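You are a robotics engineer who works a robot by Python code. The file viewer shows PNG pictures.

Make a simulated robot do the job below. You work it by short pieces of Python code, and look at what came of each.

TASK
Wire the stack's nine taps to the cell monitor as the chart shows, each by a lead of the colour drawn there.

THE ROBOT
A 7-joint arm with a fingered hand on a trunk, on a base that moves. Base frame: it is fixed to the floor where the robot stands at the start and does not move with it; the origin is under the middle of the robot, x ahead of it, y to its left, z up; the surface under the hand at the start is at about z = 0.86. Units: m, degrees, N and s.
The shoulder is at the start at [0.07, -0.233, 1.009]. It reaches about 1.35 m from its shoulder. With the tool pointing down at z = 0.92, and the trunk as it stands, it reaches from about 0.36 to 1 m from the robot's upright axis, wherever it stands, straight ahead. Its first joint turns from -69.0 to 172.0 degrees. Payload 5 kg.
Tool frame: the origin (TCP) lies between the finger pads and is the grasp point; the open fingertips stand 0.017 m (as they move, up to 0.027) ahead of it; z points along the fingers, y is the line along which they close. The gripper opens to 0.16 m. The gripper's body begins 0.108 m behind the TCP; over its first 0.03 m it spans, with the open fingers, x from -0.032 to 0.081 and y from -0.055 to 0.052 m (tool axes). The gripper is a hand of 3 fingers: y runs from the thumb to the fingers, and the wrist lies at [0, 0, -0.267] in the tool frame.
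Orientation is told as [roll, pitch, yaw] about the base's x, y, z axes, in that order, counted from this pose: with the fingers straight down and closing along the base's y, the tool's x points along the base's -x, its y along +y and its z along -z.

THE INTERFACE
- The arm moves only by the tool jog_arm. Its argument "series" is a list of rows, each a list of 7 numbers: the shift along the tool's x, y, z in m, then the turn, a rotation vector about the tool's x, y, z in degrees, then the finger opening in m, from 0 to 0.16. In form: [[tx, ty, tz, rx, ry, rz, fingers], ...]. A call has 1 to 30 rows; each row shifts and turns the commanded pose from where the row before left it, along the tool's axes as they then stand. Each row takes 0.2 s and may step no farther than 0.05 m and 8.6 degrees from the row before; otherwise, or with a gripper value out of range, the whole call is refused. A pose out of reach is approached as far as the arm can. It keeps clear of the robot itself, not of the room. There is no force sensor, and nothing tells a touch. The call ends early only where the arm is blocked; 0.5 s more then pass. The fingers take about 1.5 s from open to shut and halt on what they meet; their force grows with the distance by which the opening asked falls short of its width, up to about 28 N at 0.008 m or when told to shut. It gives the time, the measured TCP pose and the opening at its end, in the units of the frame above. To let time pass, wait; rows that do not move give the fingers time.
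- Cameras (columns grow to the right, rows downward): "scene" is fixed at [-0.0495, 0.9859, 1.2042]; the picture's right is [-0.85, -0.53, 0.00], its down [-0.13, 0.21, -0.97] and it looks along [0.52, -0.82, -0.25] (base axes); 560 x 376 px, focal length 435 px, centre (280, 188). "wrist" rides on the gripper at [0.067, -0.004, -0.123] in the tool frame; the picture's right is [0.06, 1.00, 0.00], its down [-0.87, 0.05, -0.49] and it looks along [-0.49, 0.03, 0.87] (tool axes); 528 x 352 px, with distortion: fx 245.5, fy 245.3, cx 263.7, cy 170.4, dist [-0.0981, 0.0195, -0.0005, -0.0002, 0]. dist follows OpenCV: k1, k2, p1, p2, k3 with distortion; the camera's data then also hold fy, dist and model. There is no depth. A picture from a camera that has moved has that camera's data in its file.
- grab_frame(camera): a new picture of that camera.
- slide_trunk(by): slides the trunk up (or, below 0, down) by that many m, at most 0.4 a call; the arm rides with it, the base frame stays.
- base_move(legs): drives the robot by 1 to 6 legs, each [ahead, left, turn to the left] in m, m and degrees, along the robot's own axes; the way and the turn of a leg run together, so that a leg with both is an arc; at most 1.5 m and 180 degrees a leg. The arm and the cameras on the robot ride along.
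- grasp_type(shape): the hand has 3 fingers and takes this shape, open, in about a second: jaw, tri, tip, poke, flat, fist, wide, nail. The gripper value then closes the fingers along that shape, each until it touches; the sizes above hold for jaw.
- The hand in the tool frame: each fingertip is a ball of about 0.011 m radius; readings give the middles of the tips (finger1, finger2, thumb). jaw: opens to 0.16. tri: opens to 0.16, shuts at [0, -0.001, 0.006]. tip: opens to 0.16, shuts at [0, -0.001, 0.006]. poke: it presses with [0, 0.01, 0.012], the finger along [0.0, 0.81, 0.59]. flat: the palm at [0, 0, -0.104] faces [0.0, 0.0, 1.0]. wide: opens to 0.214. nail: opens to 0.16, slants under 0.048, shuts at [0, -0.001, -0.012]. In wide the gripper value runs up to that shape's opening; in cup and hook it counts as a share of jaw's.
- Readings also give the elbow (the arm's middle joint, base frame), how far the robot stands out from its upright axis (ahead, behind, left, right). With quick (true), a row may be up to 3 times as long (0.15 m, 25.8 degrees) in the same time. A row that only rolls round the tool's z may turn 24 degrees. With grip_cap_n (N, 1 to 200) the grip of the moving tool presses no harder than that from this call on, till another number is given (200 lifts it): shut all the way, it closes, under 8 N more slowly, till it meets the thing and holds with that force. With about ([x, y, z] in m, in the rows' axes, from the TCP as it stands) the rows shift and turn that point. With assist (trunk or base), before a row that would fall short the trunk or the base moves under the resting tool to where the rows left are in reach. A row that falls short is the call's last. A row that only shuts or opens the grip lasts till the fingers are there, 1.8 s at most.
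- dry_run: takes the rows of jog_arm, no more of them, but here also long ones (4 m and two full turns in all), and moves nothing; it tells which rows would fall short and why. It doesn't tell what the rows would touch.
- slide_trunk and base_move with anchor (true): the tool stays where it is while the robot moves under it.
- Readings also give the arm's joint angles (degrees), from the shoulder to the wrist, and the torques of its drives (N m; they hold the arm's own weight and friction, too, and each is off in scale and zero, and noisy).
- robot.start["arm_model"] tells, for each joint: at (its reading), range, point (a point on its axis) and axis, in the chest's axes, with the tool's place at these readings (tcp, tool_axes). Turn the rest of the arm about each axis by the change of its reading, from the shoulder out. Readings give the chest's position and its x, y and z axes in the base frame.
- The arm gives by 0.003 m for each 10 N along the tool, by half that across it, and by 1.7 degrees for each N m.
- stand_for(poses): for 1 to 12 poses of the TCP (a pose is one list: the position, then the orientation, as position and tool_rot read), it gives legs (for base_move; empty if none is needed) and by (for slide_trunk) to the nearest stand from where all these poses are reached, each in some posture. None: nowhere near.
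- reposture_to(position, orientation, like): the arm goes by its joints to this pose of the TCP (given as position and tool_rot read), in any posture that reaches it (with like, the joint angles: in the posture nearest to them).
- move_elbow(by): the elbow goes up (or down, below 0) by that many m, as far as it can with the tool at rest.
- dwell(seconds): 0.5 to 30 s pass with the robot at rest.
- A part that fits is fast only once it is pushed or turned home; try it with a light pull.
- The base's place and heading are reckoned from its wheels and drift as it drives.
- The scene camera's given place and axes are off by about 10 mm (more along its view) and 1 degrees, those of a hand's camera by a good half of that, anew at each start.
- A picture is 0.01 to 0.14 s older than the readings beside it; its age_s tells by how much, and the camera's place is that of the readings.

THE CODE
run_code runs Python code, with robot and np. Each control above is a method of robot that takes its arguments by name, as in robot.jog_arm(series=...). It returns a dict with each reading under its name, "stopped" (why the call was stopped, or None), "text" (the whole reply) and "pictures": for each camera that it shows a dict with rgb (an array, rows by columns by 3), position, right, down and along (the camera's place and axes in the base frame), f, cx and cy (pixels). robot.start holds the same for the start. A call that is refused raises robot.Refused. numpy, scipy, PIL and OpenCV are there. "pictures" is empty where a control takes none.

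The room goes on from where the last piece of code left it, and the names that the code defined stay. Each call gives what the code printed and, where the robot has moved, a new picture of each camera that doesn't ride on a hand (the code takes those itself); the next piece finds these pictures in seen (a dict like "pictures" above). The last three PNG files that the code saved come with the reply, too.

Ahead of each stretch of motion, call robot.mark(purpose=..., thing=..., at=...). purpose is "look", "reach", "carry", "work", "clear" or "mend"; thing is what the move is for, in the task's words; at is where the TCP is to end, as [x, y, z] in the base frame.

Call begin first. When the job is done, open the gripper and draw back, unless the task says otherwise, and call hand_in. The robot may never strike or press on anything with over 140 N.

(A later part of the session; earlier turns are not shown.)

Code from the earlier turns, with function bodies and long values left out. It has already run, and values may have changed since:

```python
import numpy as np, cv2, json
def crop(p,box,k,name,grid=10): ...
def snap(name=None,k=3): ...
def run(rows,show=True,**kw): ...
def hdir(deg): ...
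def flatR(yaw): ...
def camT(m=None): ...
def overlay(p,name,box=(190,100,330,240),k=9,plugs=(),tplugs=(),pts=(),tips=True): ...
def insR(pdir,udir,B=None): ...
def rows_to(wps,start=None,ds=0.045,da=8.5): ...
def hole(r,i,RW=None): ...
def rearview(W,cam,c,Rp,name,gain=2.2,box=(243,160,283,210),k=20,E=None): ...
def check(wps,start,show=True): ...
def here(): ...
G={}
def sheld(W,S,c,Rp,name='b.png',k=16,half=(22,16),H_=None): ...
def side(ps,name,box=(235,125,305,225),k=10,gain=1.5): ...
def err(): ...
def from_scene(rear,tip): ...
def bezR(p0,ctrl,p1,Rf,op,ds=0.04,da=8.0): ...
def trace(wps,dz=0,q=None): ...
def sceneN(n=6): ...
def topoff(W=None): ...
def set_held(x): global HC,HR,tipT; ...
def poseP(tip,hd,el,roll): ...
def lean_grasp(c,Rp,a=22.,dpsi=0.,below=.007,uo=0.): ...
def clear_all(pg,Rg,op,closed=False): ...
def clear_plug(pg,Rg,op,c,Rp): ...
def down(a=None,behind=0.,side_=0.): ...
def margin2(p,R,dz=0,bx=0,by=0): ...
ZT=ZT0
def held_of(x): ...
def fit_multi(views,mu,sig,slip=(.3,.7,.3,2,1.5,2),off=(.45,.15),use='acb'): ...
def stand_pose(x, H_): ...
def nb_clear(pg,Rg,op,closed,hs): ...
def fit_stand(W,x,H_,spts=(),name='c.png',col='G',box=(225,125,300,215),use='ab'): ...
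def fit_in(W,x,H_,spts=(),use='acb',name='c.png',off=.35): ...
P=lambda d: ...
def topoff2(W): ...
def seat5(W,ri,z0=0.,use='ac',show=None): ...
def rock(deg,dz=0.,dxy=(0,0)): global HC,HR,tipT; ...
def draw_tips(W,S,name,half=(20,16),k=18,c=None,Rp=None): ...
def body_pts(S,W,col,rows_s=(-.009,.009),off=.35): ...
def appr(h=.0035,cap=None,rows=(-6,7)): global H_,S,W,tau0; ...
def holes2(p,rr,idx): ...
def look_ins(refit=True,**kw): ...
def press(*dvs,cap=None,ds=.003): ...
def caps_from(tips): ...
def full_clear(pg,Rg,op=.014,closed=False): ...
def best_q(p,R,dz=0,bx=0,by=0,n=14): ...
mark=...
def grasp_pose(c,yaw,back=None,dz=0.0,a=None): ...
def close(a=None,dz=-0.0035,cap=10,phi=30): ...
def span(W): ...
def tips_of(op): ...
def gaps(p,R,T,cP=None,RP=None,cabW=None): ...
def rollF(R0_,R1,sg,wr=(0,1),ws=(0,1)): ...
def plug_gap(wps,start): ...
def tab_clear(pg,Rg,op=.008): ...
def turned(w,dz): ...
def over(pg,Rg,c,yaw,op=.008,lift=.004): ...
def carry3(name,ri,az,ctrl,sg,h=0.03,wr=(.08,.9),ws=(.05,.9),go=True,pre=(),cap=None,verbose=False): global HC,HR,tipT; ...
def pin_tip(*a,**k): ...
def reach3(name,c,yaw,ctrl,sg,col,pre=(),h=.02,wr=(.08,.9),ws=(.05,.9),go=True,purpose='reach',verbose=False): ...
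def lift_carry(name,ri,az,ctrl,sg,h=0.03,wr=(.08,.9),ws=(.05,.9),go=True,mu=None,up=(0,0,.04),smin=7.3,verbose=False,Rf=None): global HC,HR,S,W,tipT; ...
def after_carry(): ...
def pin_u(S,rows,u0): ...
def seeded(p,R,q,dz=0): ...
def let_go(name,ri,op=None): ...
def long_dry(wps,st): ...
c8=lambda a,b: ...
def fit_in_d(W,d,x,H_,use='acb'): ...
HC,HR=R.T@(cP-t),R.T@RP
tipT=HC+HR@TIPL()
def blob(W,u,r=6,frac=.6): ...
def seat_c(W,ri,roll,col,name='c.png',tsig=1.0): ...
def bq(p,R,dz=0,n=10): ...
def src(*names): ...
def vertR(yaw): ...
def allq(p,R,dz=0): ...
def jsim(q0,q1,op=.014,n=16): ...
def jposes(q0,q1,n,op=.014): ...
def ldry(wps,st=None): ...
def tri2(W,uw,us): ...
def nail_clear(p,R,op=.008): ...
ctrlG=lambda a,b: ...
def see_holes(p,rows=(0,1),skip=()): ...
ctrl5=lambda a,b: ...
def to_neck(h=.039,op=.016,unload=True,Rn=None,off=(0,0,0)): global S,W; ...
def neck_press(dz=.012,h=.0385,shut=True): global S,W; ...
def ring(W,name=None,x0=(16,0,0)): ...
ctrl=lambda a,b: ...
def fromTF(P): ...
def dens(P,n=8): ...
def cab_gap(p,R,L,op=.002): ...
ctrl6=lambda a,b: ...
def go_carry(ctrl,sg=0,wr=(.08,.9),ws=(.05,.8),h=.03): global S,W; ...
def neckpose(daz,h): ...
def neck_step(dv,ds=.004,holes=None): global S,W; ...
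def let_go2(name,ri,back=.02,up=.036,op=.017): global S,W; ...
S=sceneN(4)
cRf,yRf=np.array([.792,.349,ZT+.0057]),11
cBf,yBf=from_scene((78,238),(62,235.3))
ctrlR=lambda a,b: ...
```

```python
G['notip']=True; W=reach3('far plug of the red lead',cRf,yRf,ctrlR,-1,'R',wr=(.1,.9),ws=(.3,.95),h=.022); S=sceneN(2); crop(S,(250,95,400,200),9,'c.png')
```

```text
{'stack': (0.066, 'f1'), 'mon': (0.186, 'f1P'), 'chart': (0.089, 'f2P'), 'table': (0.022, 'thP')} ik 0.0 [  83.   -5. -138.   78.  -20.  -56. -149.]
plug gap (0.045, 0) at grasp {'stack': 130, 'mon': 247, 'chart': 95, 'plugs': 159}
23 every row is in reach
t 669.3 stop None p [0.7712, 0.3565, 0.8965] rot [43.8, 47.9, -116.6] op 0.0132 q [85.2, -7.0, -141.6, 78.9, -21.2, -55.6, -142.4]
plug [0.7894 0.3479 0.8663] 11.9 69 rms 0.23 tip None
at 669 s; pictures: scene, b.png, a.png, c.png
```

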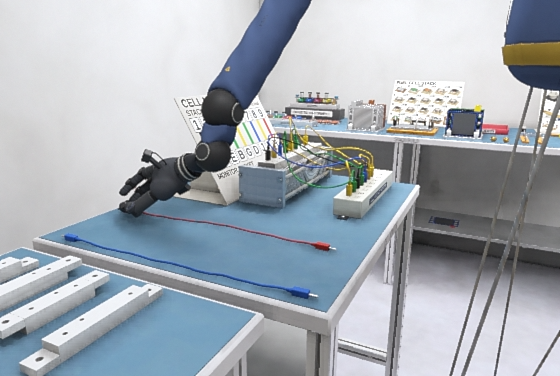

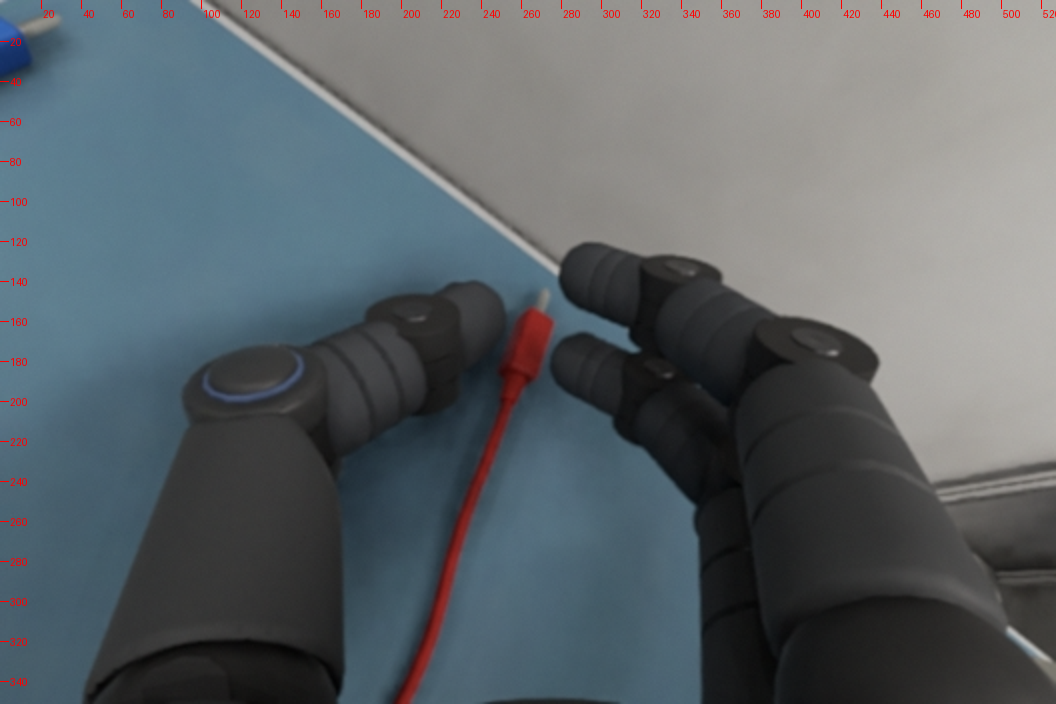

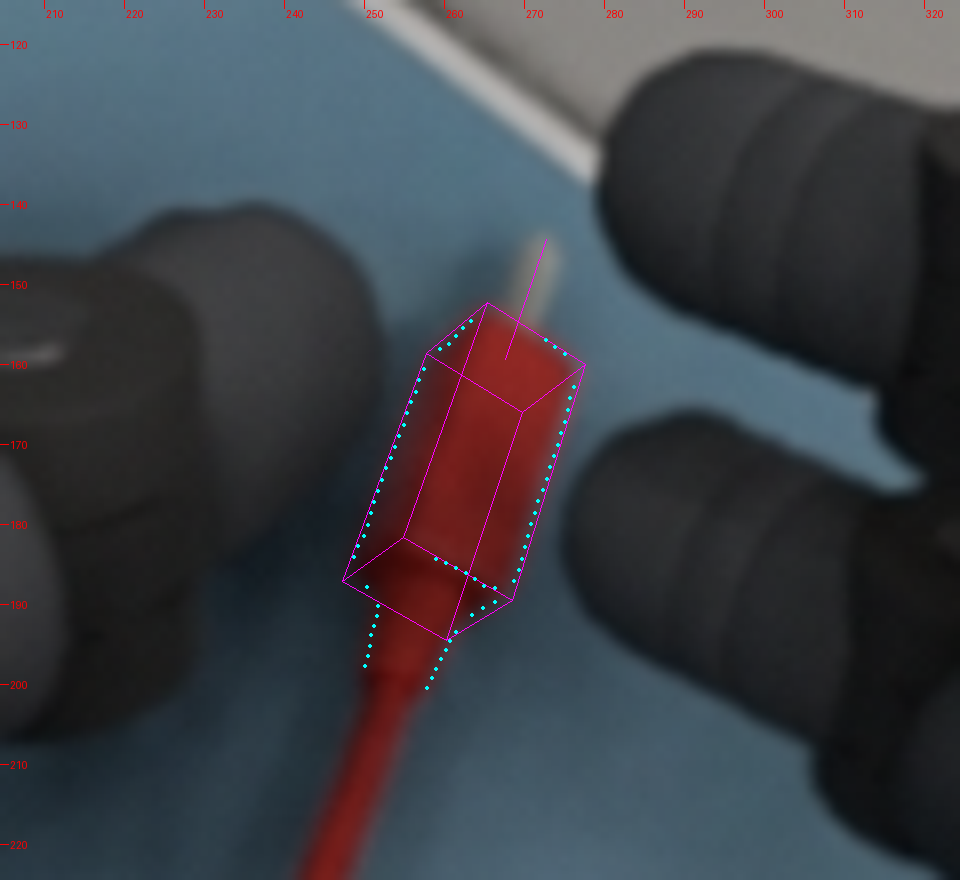

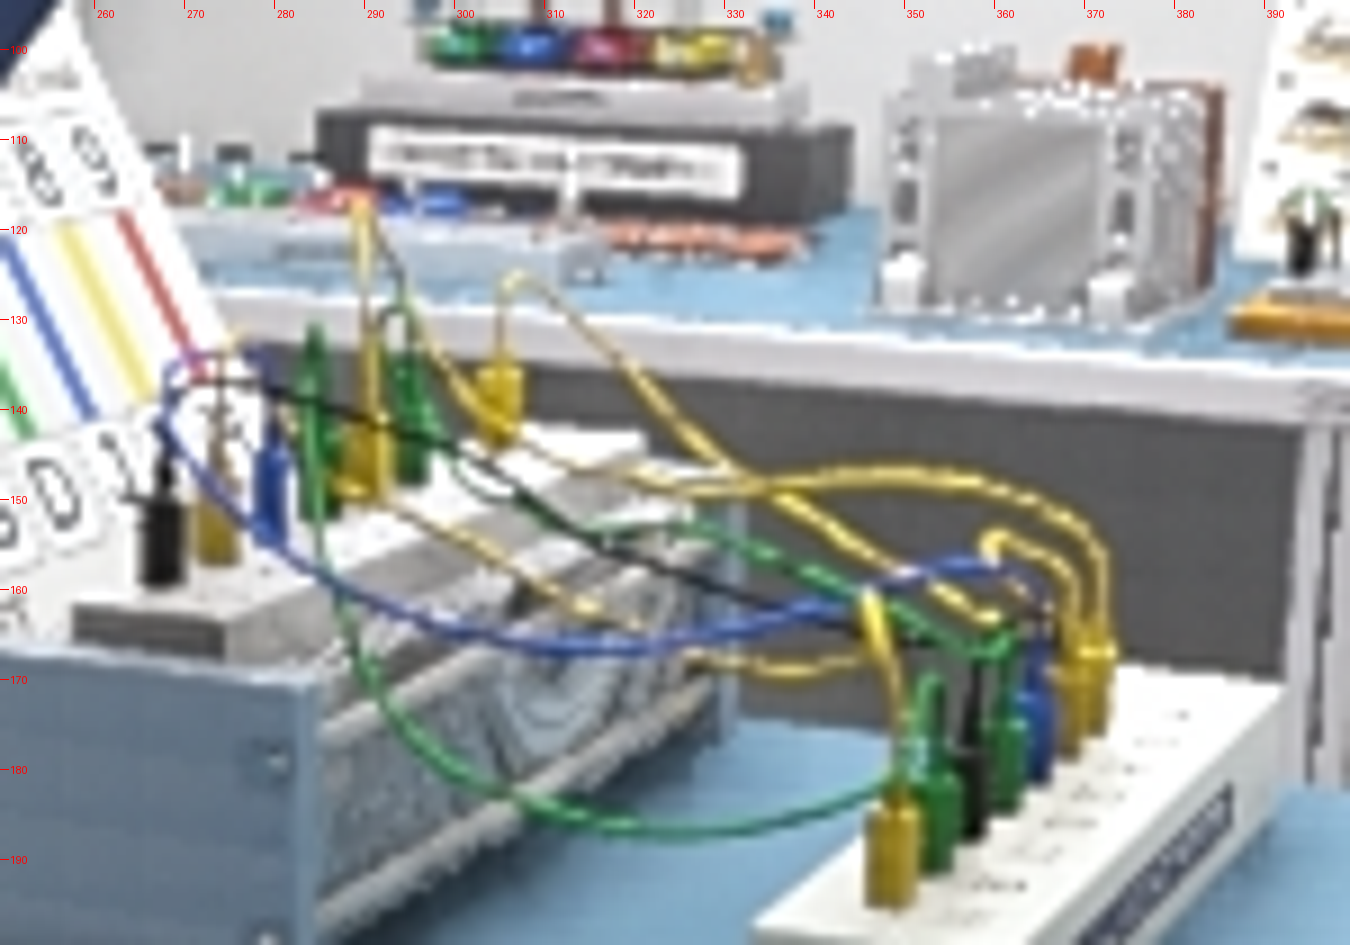

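```python
pg,Rg=grasp_pose(G['c'],G['yaw']); G['hc'],G['hR']=Rg.T@(G['c']-pg),Rg.T@flatR(G['yaw']); set_held(np.array([1.2,0,-3,-4,-2,2.]))
Ri=insR(HR[:,0],hdir(-55)); pS=hole(1,7)+[0,0,.03]-Ri@tipT; a=pg+[0,0,.035]; print(full_clear(pS-[0,0,.046],Ri,.004))
ctrlH=lambda a,b:[a+[-.12,0,.17],np.array([.30,.30,1.20]),np.array([.19,-.17,1.12]),b+[-.025,-.01,.08]]
wps=bezR(a,ctrlH(a,pS),pS,rollF(Rg,Ri,0,(.05,.85),(.0,.75)),0.0,da=8.3,ds=.046)
q=trace(wps); check(wps,(a,Rg)); d=ldry([(pg,Rg,.01),(a,Rg,0.)]+wps); print(len(wps),d,plug_gap(wps,(a,Rg)))
print([float(round(np.linalg.norm(w[0]+w[1]@(HC-HR[:,0]*.025)-[.293,.2845,.866]),3)) for w in wps])
if 'every row' in d: down()
```

```text
{'stack': 48, 'mon': -4, 'chart': 210, 'plugs': 17}
[0.77 0.35 0.93] [  88.   -4. -139.   83.  -21.  -53. -145.] el [ 0.48 -0.01  1.47] 0.0
[0.73 0.35 0.96] [  91.    0. -134.   90.  -24.  -51. -144.] el [ 0.49 -0.05  1.5 ] 0.0
[0.7  0.34 0.99] [  92.    5. -129.   97.  -28.  -49. -141.] el [ 0.49 -0.1   1.51] 0.0
[0.66 0.33 1.02] [  92.   10. -123.  103.  -33.  -47. -137.] el [ 0.48 -0.14  1.52] 0.0
[0.62 0.32 1.04] [  92.   14. -118.  108.  -38.  -44. -132.] el [ 0.48 -0.18  1.52] 0.0
[0.59 0.3  1.06] [  91.   18. -114.  113.  -43.  -40. -126.] el [ 0.47 -0.22  1.52] 0.0
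[0.55 0.28 1.07] [  91.   22. -111.  118.  -47.  -36. -120.] el [ 0.46 -0.25  1.52] 0.0
[0.51 0.26 1.09] [  91.   26. -108.  122.  -49.  -31. -115.] el [ 0.44 -0.29  1.52] 0.0
[0.48 0.23 1.1 ] [  91.   30. -106.  126.  -51.  -26. -110.] el [ 0.43 -0.33  1.52] 0.0
[0.44 0.2  1.11] [  91.   35. -105.  129.  -53.  -20. -106.] el [ 0.4  -0.37  1.52] 0.0
[0.41 0.17 1.11] [  91.   40. -103.  132.  -54.  -15. -103.] el [ 0.38 -0.41  1.52] 0.0
[0.39 0.13 1.12] [  90.   45. -103.  133.  -55.   -8. -100.] el [ 0.35 -0.44  1.51] 0.0
[0.36 0.09 1.12] [  90.   50. -102.  134.  -56.   -2.  -99.] el [ 0.31 -0.48  1.51] 0.0
[0.34 0.05 1.12] [  89.   54. -102.  134.  -57.    5.  -99.] el [ 0.28 -0.51  1.51] 0.0
[0.33 0.01 1.11] [  89.   59. -102.  133.  -60.   12.  -99.] el [ 0.24 -0.54  1.51] 0.0
[ 0.31 -0.03  1.1 ] [  88.   62. -103.  130.  -63.   18. -100.] el [ 0.22 -0.55  1.5 ] 0.0
[ 0.31 -0.08  1.09] [  88.   66. -104.  128.  -65.   20. -101.] el [ 0.18 -0.57  1.5 ] 0.0
[ 0.31 -0.12  1.08] [  87.   69. -104.  125.  -66.   21. -103.] el [ 0.16 -0.59  1.5 ] 0.0
[ 0.32 -0.16  1.06] [  86.   70. -105.  121.  -68.   21. -107.] el [ 0.14 -0.59  1.49] 0.0
[ 0.35 -0.19  1.03] [  84.   70. -106.  115.  -68.   22. -113.] el [ 0.15 -0.59  1.49] 0.0
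[ 0.37 -0.2   0.99] [  82.   67. -106.  109.  -67.   22. -116.] el [ 0.17 -0.58  1.47] 0.0
[ 0.38 -0.2   0.97] [  80.   66. -106.  107.  -66.   22. -117.] el [ 0.18 -0.57  1.46] 0.0
{'stack': (0.084, 'cam'), 'mon': (0.043, 'f1'), 'chart': (0.081, 'f2P'), 'table': (0.059, 'thP')} ik 0.0 [  78.   66. -104.  107.  -67.   21. -118.]
22 every row is in reach (0.031, 21)
[0.466, 0.438, 0.41, 0.381, 0.355, 0.331, 0.312, 0.298, 0.29, 0.289, 0.296, 0.309, 0.327, 0.35, 0.376, 0.404, 0.432, 0.459, 0.484, 0.501, 0.505, 0.5]
plug [0.7884 0.3471 0.8663] 12.2 54 rms 0.27 tip None
err (p,s,u) [ 0.6 -1.   0.1] F 4.3
at 670 s; pictures: scene, a.png
```

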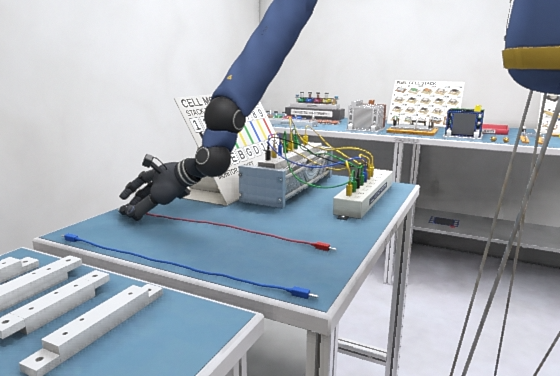

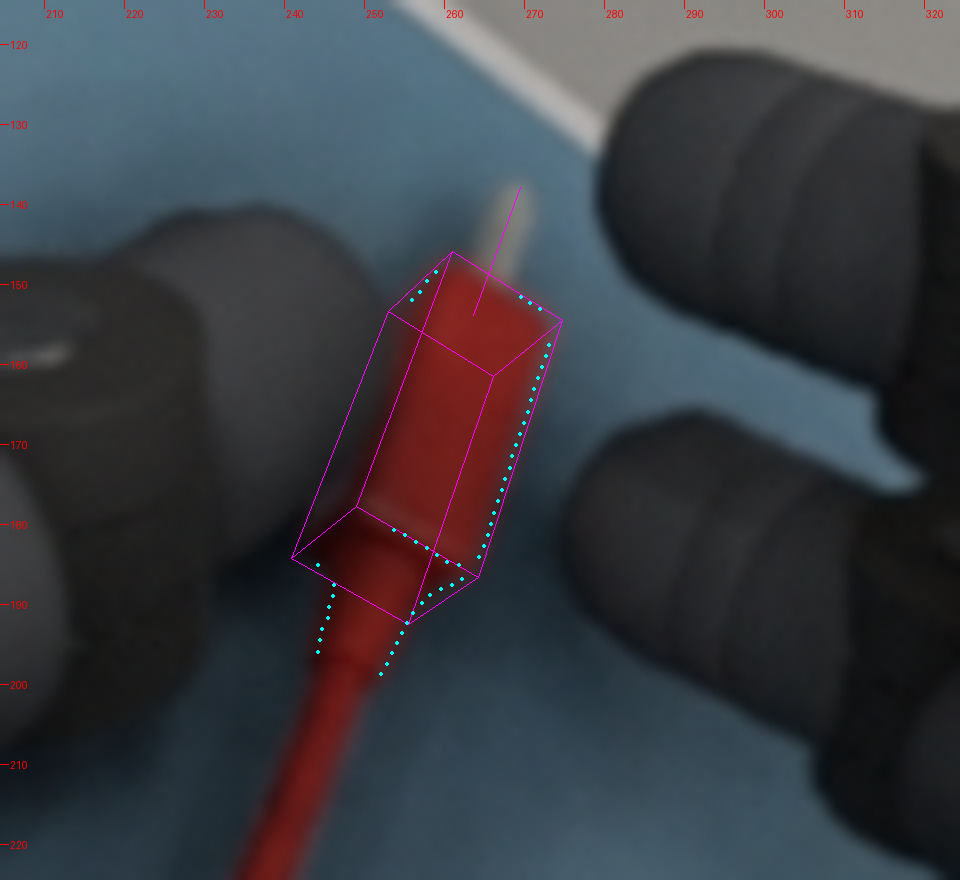

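```python
close(phi=32); print(span(G['Wc'])); overlay(G['Wc'],'a.png',box=(205,115,325,225),k=8,tips=False)
```

```text
closed 0.0086 [ 0.0151  0.0083  0.004  -0.0149  0.0158  0.0061 -0.0001 -0.0104  0.0015] gap 30.4 F 21.6 h f1 f2 th [29.4  9.5 10.6] unmoved plug (p,s,u) [  8.4  -4.9 -10.6]
tips from the plug [[3.4, 5.7, 23.7], [-5.1, -16.4, 3.8], [-9.7, 13.6, 4.9]]
([267.51, 275.9], 8.39)
at 672 s; pictures: scene, a.png
```

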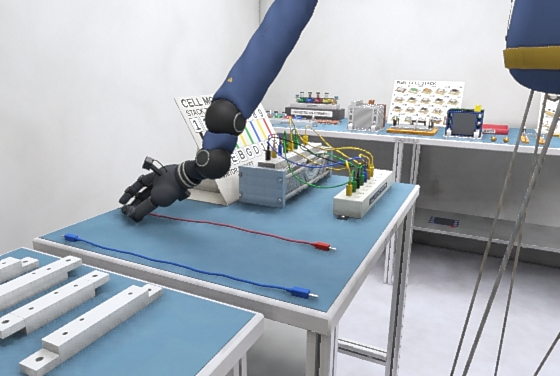

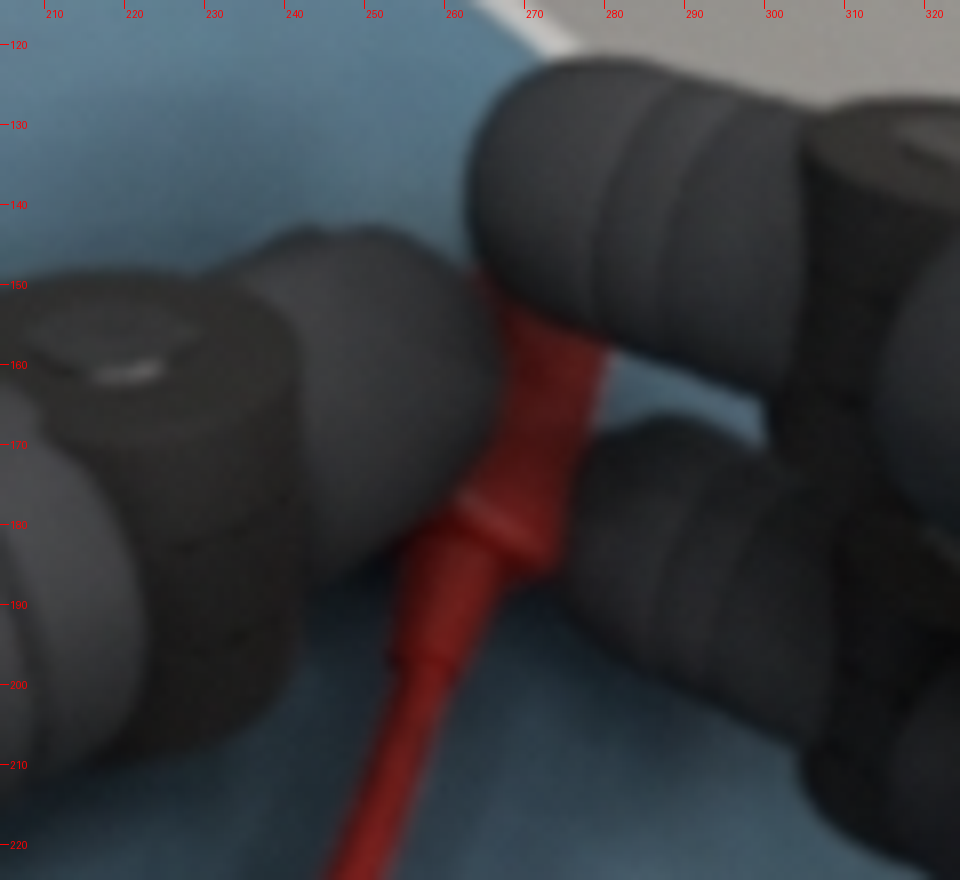

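```python
def lift_go(name,ri,az,ctrl,mu,sg=0,wr=(.05,.85),ws=(0,.75),h=.03,ds=.046,smin=7.3,up=(0,0,.04)):
    global W,S
    set_held(np.array(mu,float)); G['xid']=G['Wc']['id']; H_=hole(*ri); G.update(H=H_,az=az,ri=ri); t,R=here(); Ri=insR(HR[:,0],hdir(az)); pS=H_+[0,0,h]-Ri@tipT; up=np.array(up)
    mark('carry',name,pS-[0,0,h])
    run(rows_to([(t+[0,0,.007],R,0.0,.0071),(t+[0,0,.02],R,0.0,.0131),(t+up,R,0.0,.025)],start=(t,R)),False,grip_cap_n=10)
    W1=snap(); G['W1']=W1; sp=span(W1); print('lifted',sp,W1['op'])
    if sp[1]<smin: side([G['Wc'],W1],'c.png',box=(240,125,295,205),k=10,gain=1.8); return None
    st=here(); r=run(rows_to(bezR(st[0],ctrl(st[0],pS),pS,rollF(st[1],Ri,sg,wr,ws),0.0,da=8.4,ds=ds),start=st,ds=.0499,da=8.59)); print(np.ravel(r['fingertips']))
    W=snap(); S=sceneN(6); G['Ws'],G['Ss']=W,S; print('span',span(W)); after_carry(); return W
muH=np.array([1.5,0,-3,-4,-2,2.]); W=lift_go('red lead into socket H',(1,7),-55,ctrlH,muH)
```

```text
lifted ([260.71, 271.0], 10.29) 0.0044
t 678.3 stop None p [0.3776, -0.2022, 0.973] rot [-16.8, -28.4, 160.8] op 0.0017 q [94.9, 64.0, -124.8, 109.8, -57.9, 24.3, -113.3]
[ 0.0145  0.009   0.0049 -0.0147  0.0129  0.0066  0.     -0.0131  0.0061]
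span ([262.5, 269.79], 7.29)
holes [(1, 7), (1, 8)] dp [ 0.02 -0.39  0.14 -0.01 -0.   -0.01] res 0.3
scene tip [375.97 163.12] root [376.34 157.69]
at 678 s; pictures: scene, a.png, b.png, c.png
```

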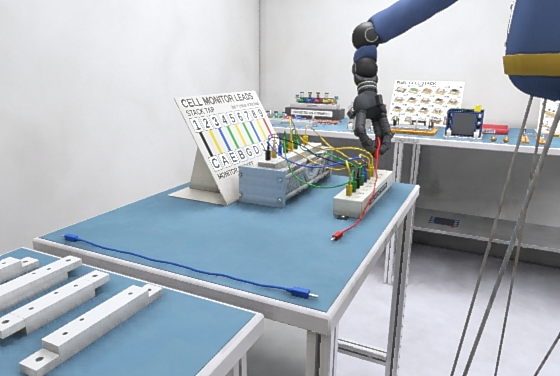

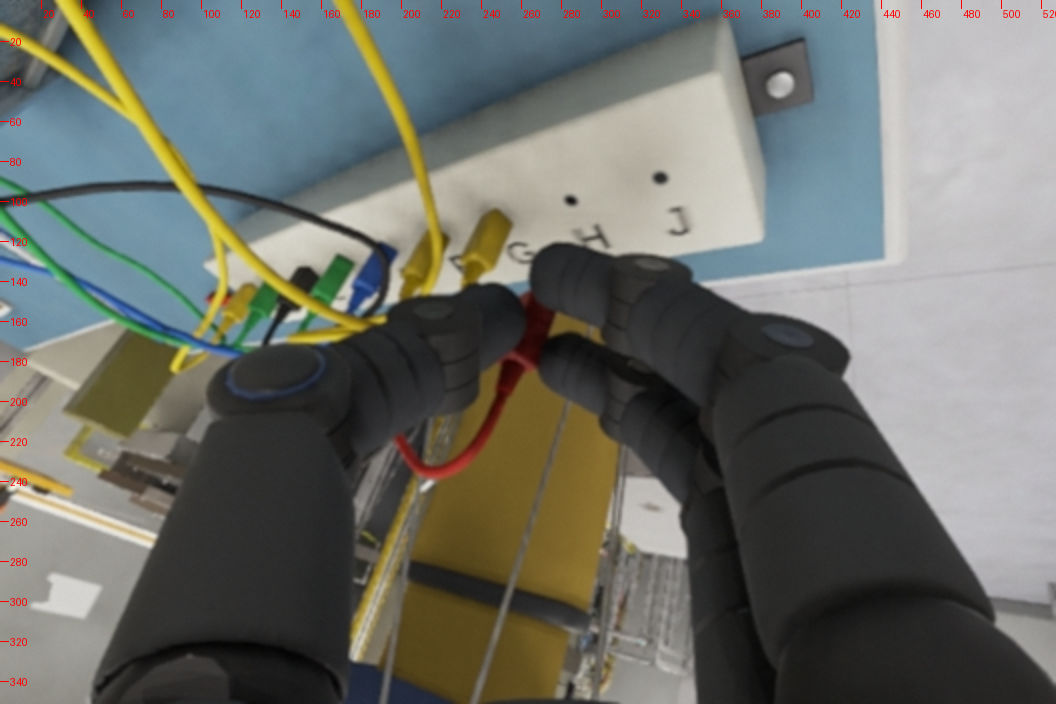

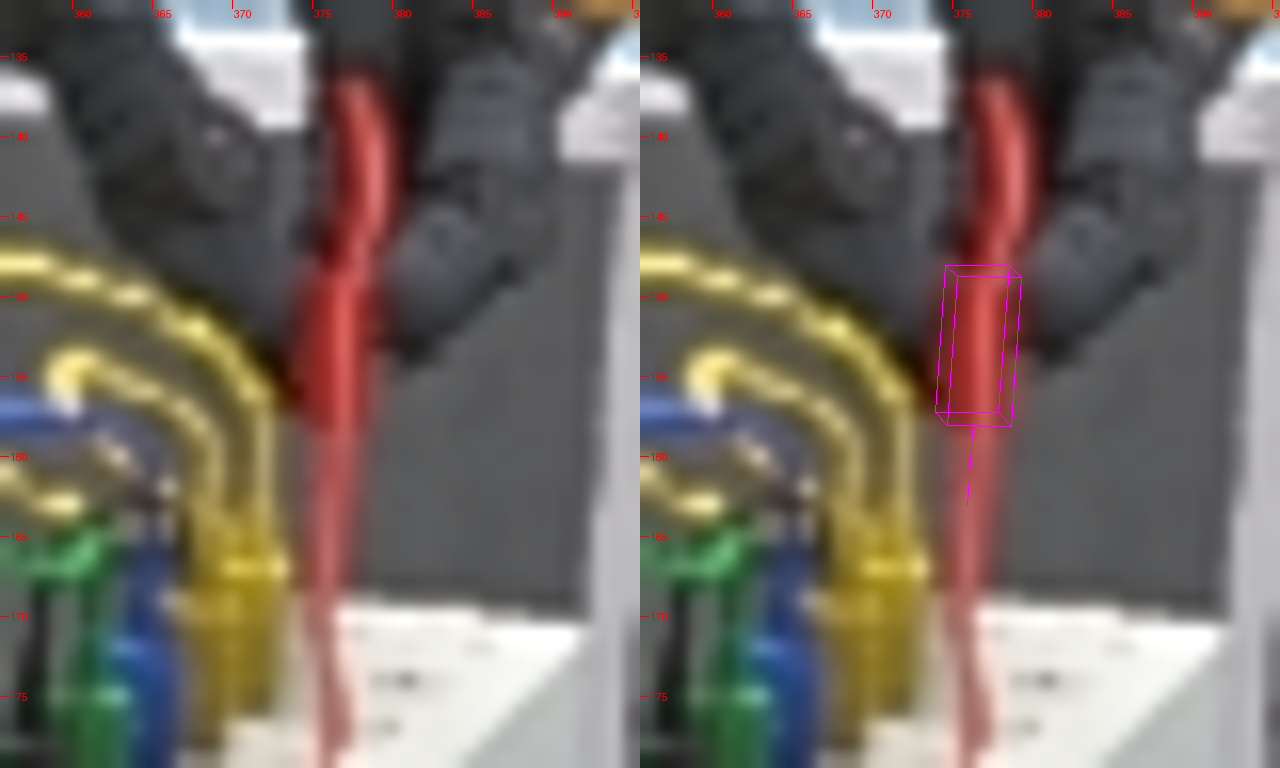

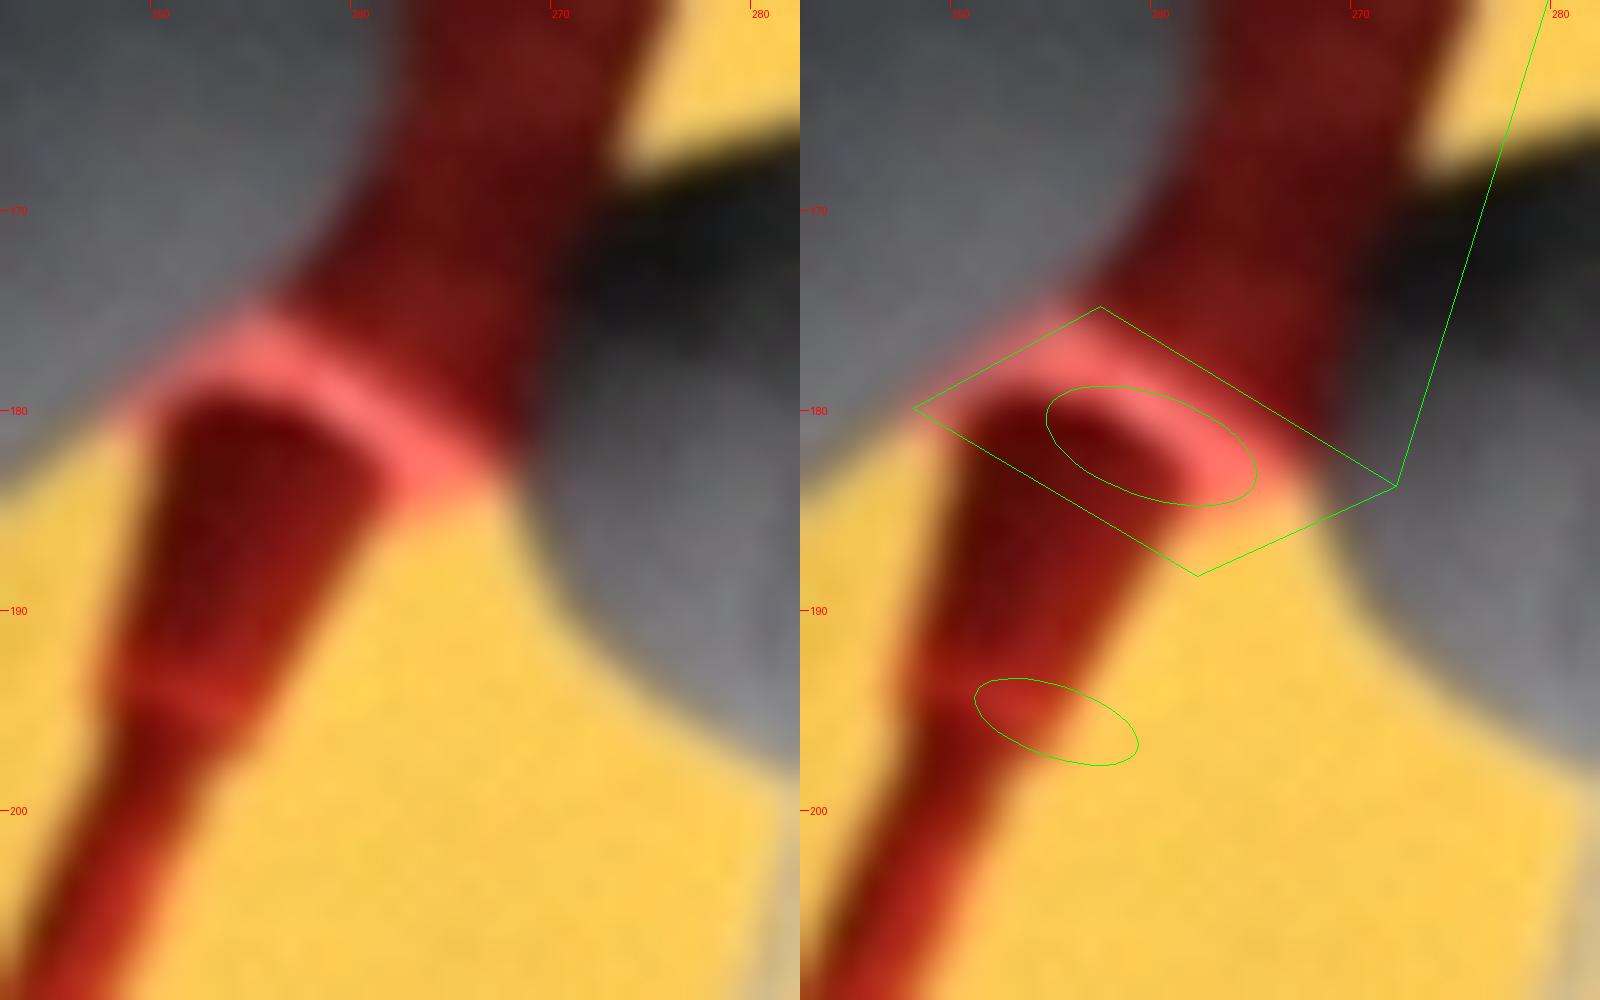

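```python
W1_=W; f=S['f32']; print(np.arange(371,383))
for v in range(146,162): print(v,(f[v,371:383,0]-f[v,371:383,1]).round().astype(int),f[v,371:383,0].round().astype(int))
mu=np.array([1.5,2,-3.2,-4,-2,1.])
for use in('acrb','abr'): fit_multi([(W,[])],mu,[1.5,1.5,1.5,6,4,4],off=(.4,.1),use=use)
sheld(W,S,HC,HR,half=(14,18),k=22); rearview(W,camT(),HC,HR,'c.png',2.0)
```

```text
[371 372 373 374 375 376 377 378 379 380 381 382]
146 [  0   0   0   4  20  51  86 102  88  51  17   2] [ 69  73  87  59  55  75 126 179 167  97  93  87]
147 [-1 -1  1  7 27 60 91 98 74 36 10  0] [ 69  71  80  67  64  74 134 192 129 104 106  94]
148 [ -1   0   3  16  42  76 101  97  64  26   6  -1] [ 67  72  81  90 104 104 153 185 131 103  96  90]
149 [ -1   0   7  26  61  96 113 100  62  24   5  -1] [ 65  73  82  93 116 149 192 189 124  88  81  79]
150 [  0   1   9  34  73 107 121 104  64  26   6   0] [ 58  68  75  88 113 154 209 162 105  74  68  70]
151 [  1   2  11  38  78 112 123 104  65  28   8   1] [ 54  60  67  80 114 160 217 153 103  66  59  59]
152 [  5   5  14  42  81 114 122 102  62  27   8   2] [ 65  54  59  76 120 163 217 154 108  62  51  50]
153 [ 10   9  19  48  86 114 121  98  57  23   6   1] [ 67  42  53  85 126 166 217 148  93  54  35  38]
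154 [ 15  14  26  54  89 115 119  94  52  19   4   1] [107  42  43  93 128 164 212 149 121  81  45  54]
155 [ 17  19  31  58  91 115 118  92  49  16   3   0] [174 100  48  96 130 162 208 152 125  88  79  94]
156 [ 17  21  32  57  90 114 116  90  48  15   2   0] [204 169  81  76 129 161 204 150 127 102  94  96]
157 [ 14  19  28  50  82 108 112  85  43  13   2  -1] [137 159  94  91 124 156 200 146 124 101  92  93]
158 [ 13  17  20  36  66  96 101  74  34   9   1   0] [118 172 120 111 122 150 191 140 113  96  91  91]
159 [14 15 14 22 51 84 90 60 23  4  0  0] [111 176 118 105 130 164 183 140 104  92  89  91]
160 [15 15 12 18 46 82 84 51 16  2 -1 -1] [111 172 113 102 128 162 173 132  98  90  87  90]
161 [16 16 12 18 48 85 83 47 13  1 -1 -1] [120 169 112 101 132 165 170 128 100  92  89  89]
[[ 0.5  1.7 -3.7 -3.4 -2.  -0.1]] off 0.4 tip-hole [-3.82  0.45 31.53] +- [2.5 1.6 0.9]
[[ 0.4  1.7 -3.6 -3.3 -1.8  0.3]] off 0.4 tip-hole [-3.67  0.62 31.61] +- [2.5 1.7 0.9]
scene tip [375.85 162.79] root [376.05 157.36]
at 678 s; pictures: b.png, c.png
```

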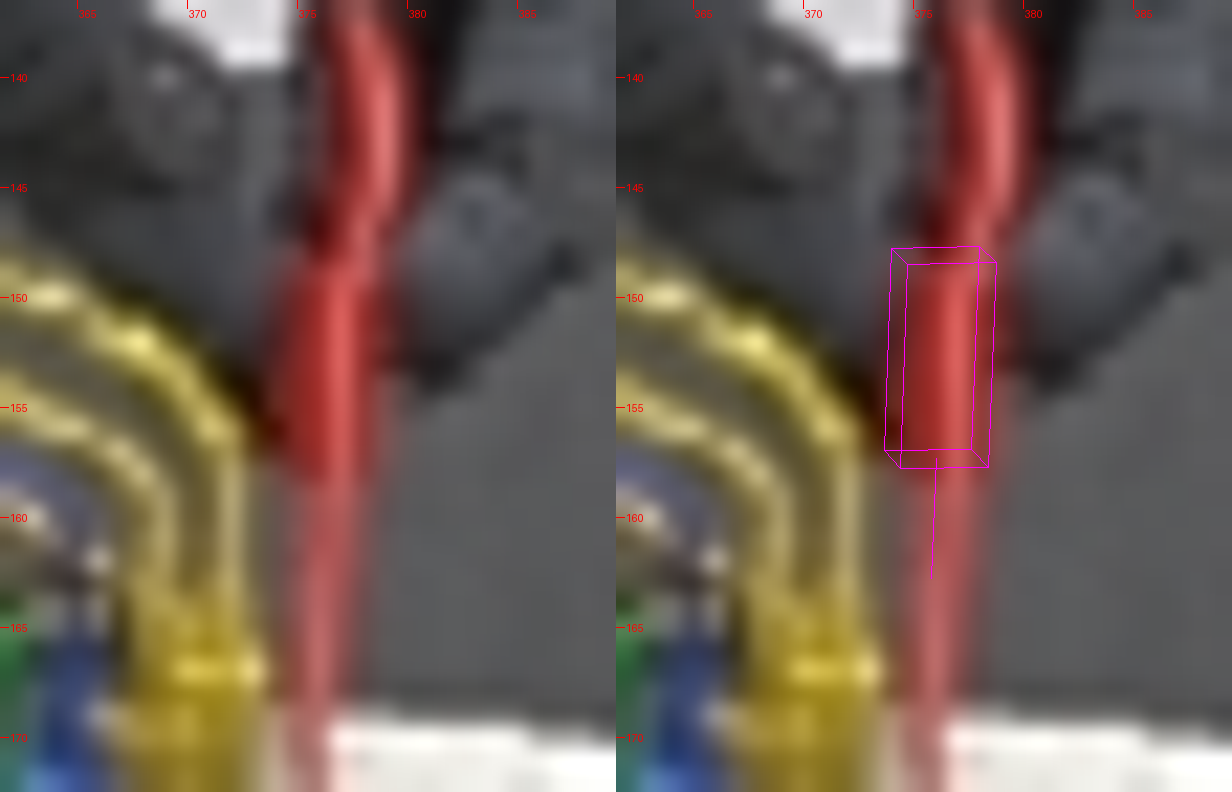

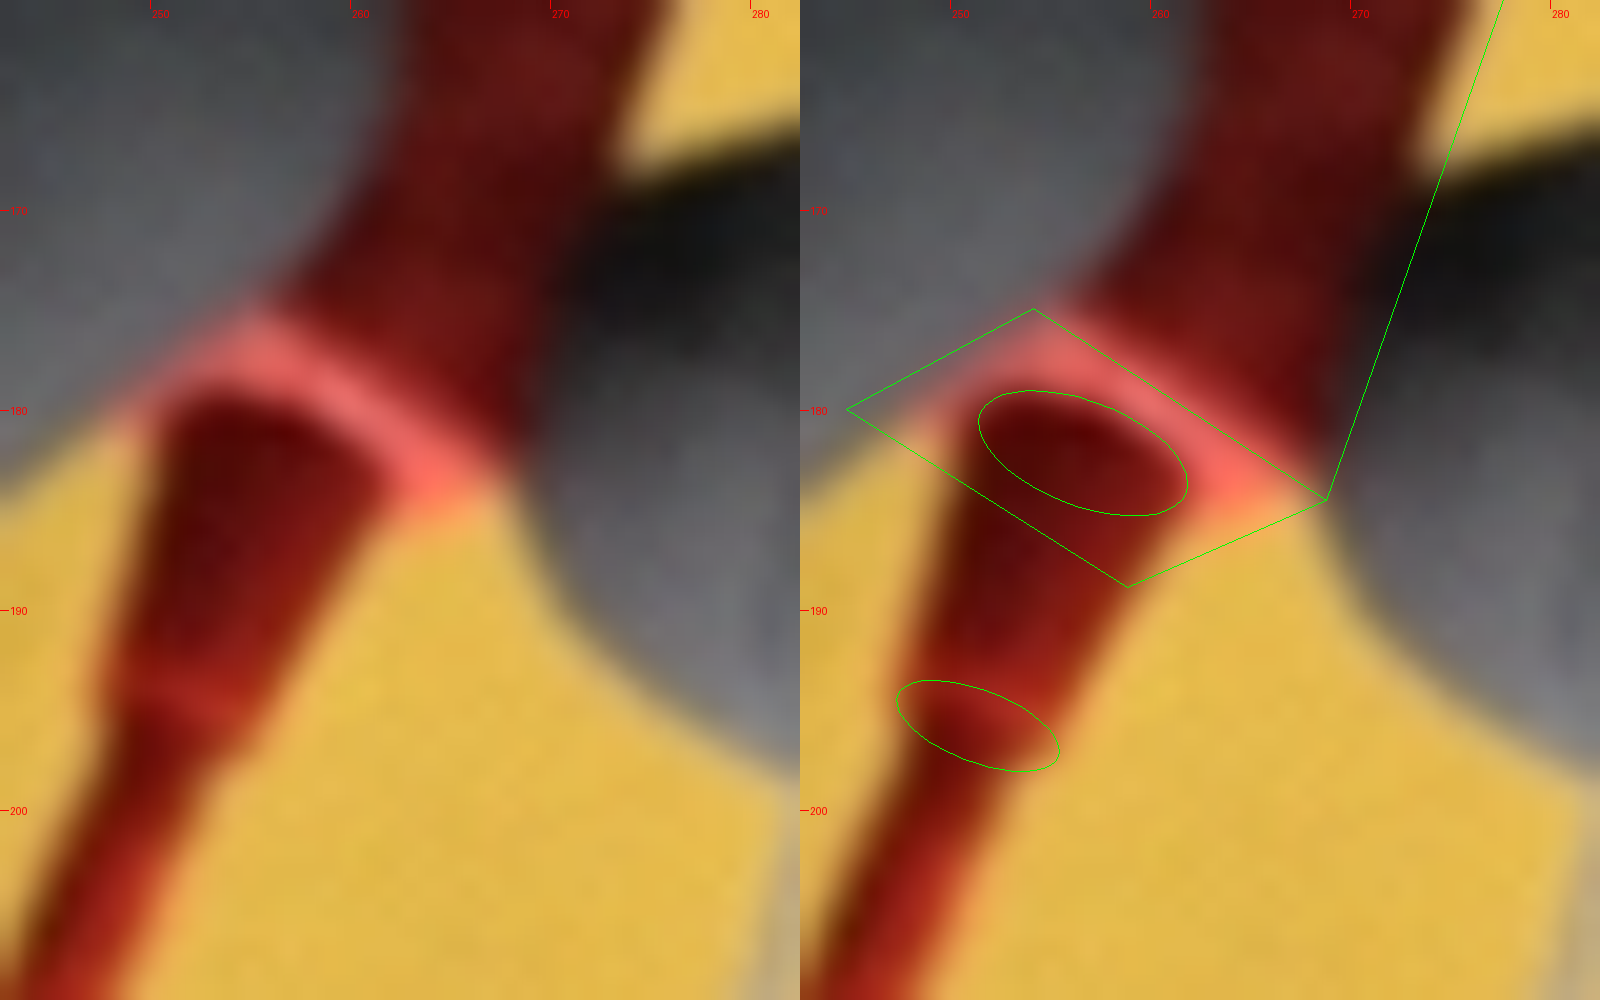

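```python
sp1=[(-.006,(376.85,151),(.15,9)),(.008,(376.52,156),(.15,9)),(.0135,(376.4,158.0),(9,.35))]
for use in('abr','acrb'): fit_multi([(W,sp1)],mu,[1.5,1.5,1.5,6,4,4],off=(.4,.1),use=use)
sp2=appr(h=.004); f=S['f32']; print(np.arange(369,381))
for v in range(157,176): print(v,(f[v,369:381,0]-f[v,369:381,1]).round().astype(int),f[v,369:381,1].round().astype(int))
```

```text
[[ 1.   1.4 -4.3 -2.4 -3.2  1. ]] off 0.39 tip-hole [-3.45  0.56 31.01] +- [1.3 1.2 0.6]
[[ 1.1  1.5 -4.4 -2.6 -3.4  0.5]] off 0.39 tip-hole [-3.56  0.36 30.94] +- [1.3 1.2 0.6]
holes [] dp [0.  0.3 0.  0.  0.  0. ] res None
[1.34 0.01 5.01] [ 0.0145  0.009   0.0049 -0.0148  0.0121  0.006   0.     -0.0131  0.0061]
scene tip [373.66 171.47] root [374.01 166.11]
hole 373.98 173.2
[370 371 372 373 374 375 376 377 378]
167 [193 188 177 211  99  43  78  89  84] [189 183 174 203 104  76 106  78  73]
168 [133 137 137 153  95  73  90  83  84] [134 138 140 149  91  80 101  81  77]
169 [150 130 128 132 108 129 102  96 114] [153 128 132 136 134 108 110 145 150]
170 [147 127 122 128 116 152 117 144 172] [151 130 127 135 147 109 131 232 238]
171 [122 115 114 122 119 142 112 146 166] [124 117 115 136 158 116 122 204 212]
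172 [128 111 110 141 153 147 116 167 188] [128 114 110 138 169 139 127 214 227]
173 [120 109 109 140 173 156 118 171 193] [119 111 111 134 163 152 121 199 227]
174 [121 109 107 143 178 161 119 172 192] [120 112 109 139 165 164 112 177 222]
175 [118  99  97 154 186 168 122 172 193] [117 101  98 144 172 169 115 148 218]
-0.009 159 372.82 377.9 centre 375.36 model 374.85
0.009 165 373.17 377.86 centre 375.51 model 374.46
[369 370 371 372 373 374 375 376 377 378 379 380]
157 [ 11  12  19  31  53  76  96 107  94  56  19   3] [ 56  59 114 150  86  44  43  78  90  71  78  87]
158 [ 14  12  18  35  60  84 103 112  95  54  18   2] [103  52  91 152 100  94  77  99  84  60  67  77]
159 [ 17  14  18  35  62  88 107 115  96  53  17   2] [144  67  87 158  79  45  45  89  77  49  55  66]
160 [ 19  16  19  35  63  91 111 117  96  53  18   3] [165  74  78 153  73  33  39  87  64  41  50  59]
161 [ 20  18  21  36  65  94 114 119  97  54  18   3] [159  72  84 145  71  40  42  87  66  39  45  53]
162 [ 20  20  23  38  66  95 115 120  98  54  18   4] [151  71 101 142  70  39  42  82  76  38  36  59]
163 [ 21  21  25  38  65  93 114 119  98  54  17   3] [143  82 132 151  74  41  40  77  94  63  66  74]
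164 [ 21  22  26  38  61  89 111 119  98  53  17   2] [152 124 145 144  84  46  40  69  95  80  89  94]
165 [ 21  23  27  35  55  81 107 118  99  53  15   1] [121 134 138 138  89  43  37  68  94  86  89  95]
166 [ 22  23  26  31  44  68  97 115  97  51  16   1] [125 142 140 145 146  66  39  72  92  86  88  95]
167 [ 22  23  24  26  33  50  81 105  93  49  14   2] [127 193 188 177 211  99  43  78  89  84  86  92]
168 [22 23 23 23 24 35 64 91 82 44 12  1] [112 133 137 137 153  95  73  90  83  84  86  85]
169 [23 24 23 21 19 25 49 75 67 34 10  2] [128 150 130 128 132 108 129 102  96 114 121 107]
170 [23 24 23 21 18 21 41 61 52 24  8  3] [134 147 127 122 128 116 152 117 144 172 188 198]
171 [22 22 21 19 16 19 38 54 42 18  6  3] [111 122 115 114 122 119 142 112 146 166 192 203]
172 [21 21 20 18 15 19 37 50 36 15  5  3] [106 128 111 110 141 153 147 116 167 188 196 202]
173 [19 21 19 17 14 18 35 48 34 13  5  3] [102 120 109 109 140 173 156 118 171 193 195 206]
174 [19 20 18 16 13 17 35 47 33 13  4  3] [103 121 109 107 143 178 161 119 172 192 167 171]
175 [19 18 17 13 11 17 35 47 33 13  4  3] [ 98 118  99  97 154 186 168 122 172 193 192 200]
at 680 s; pictures: scene, a.png, b.png, c.png
```

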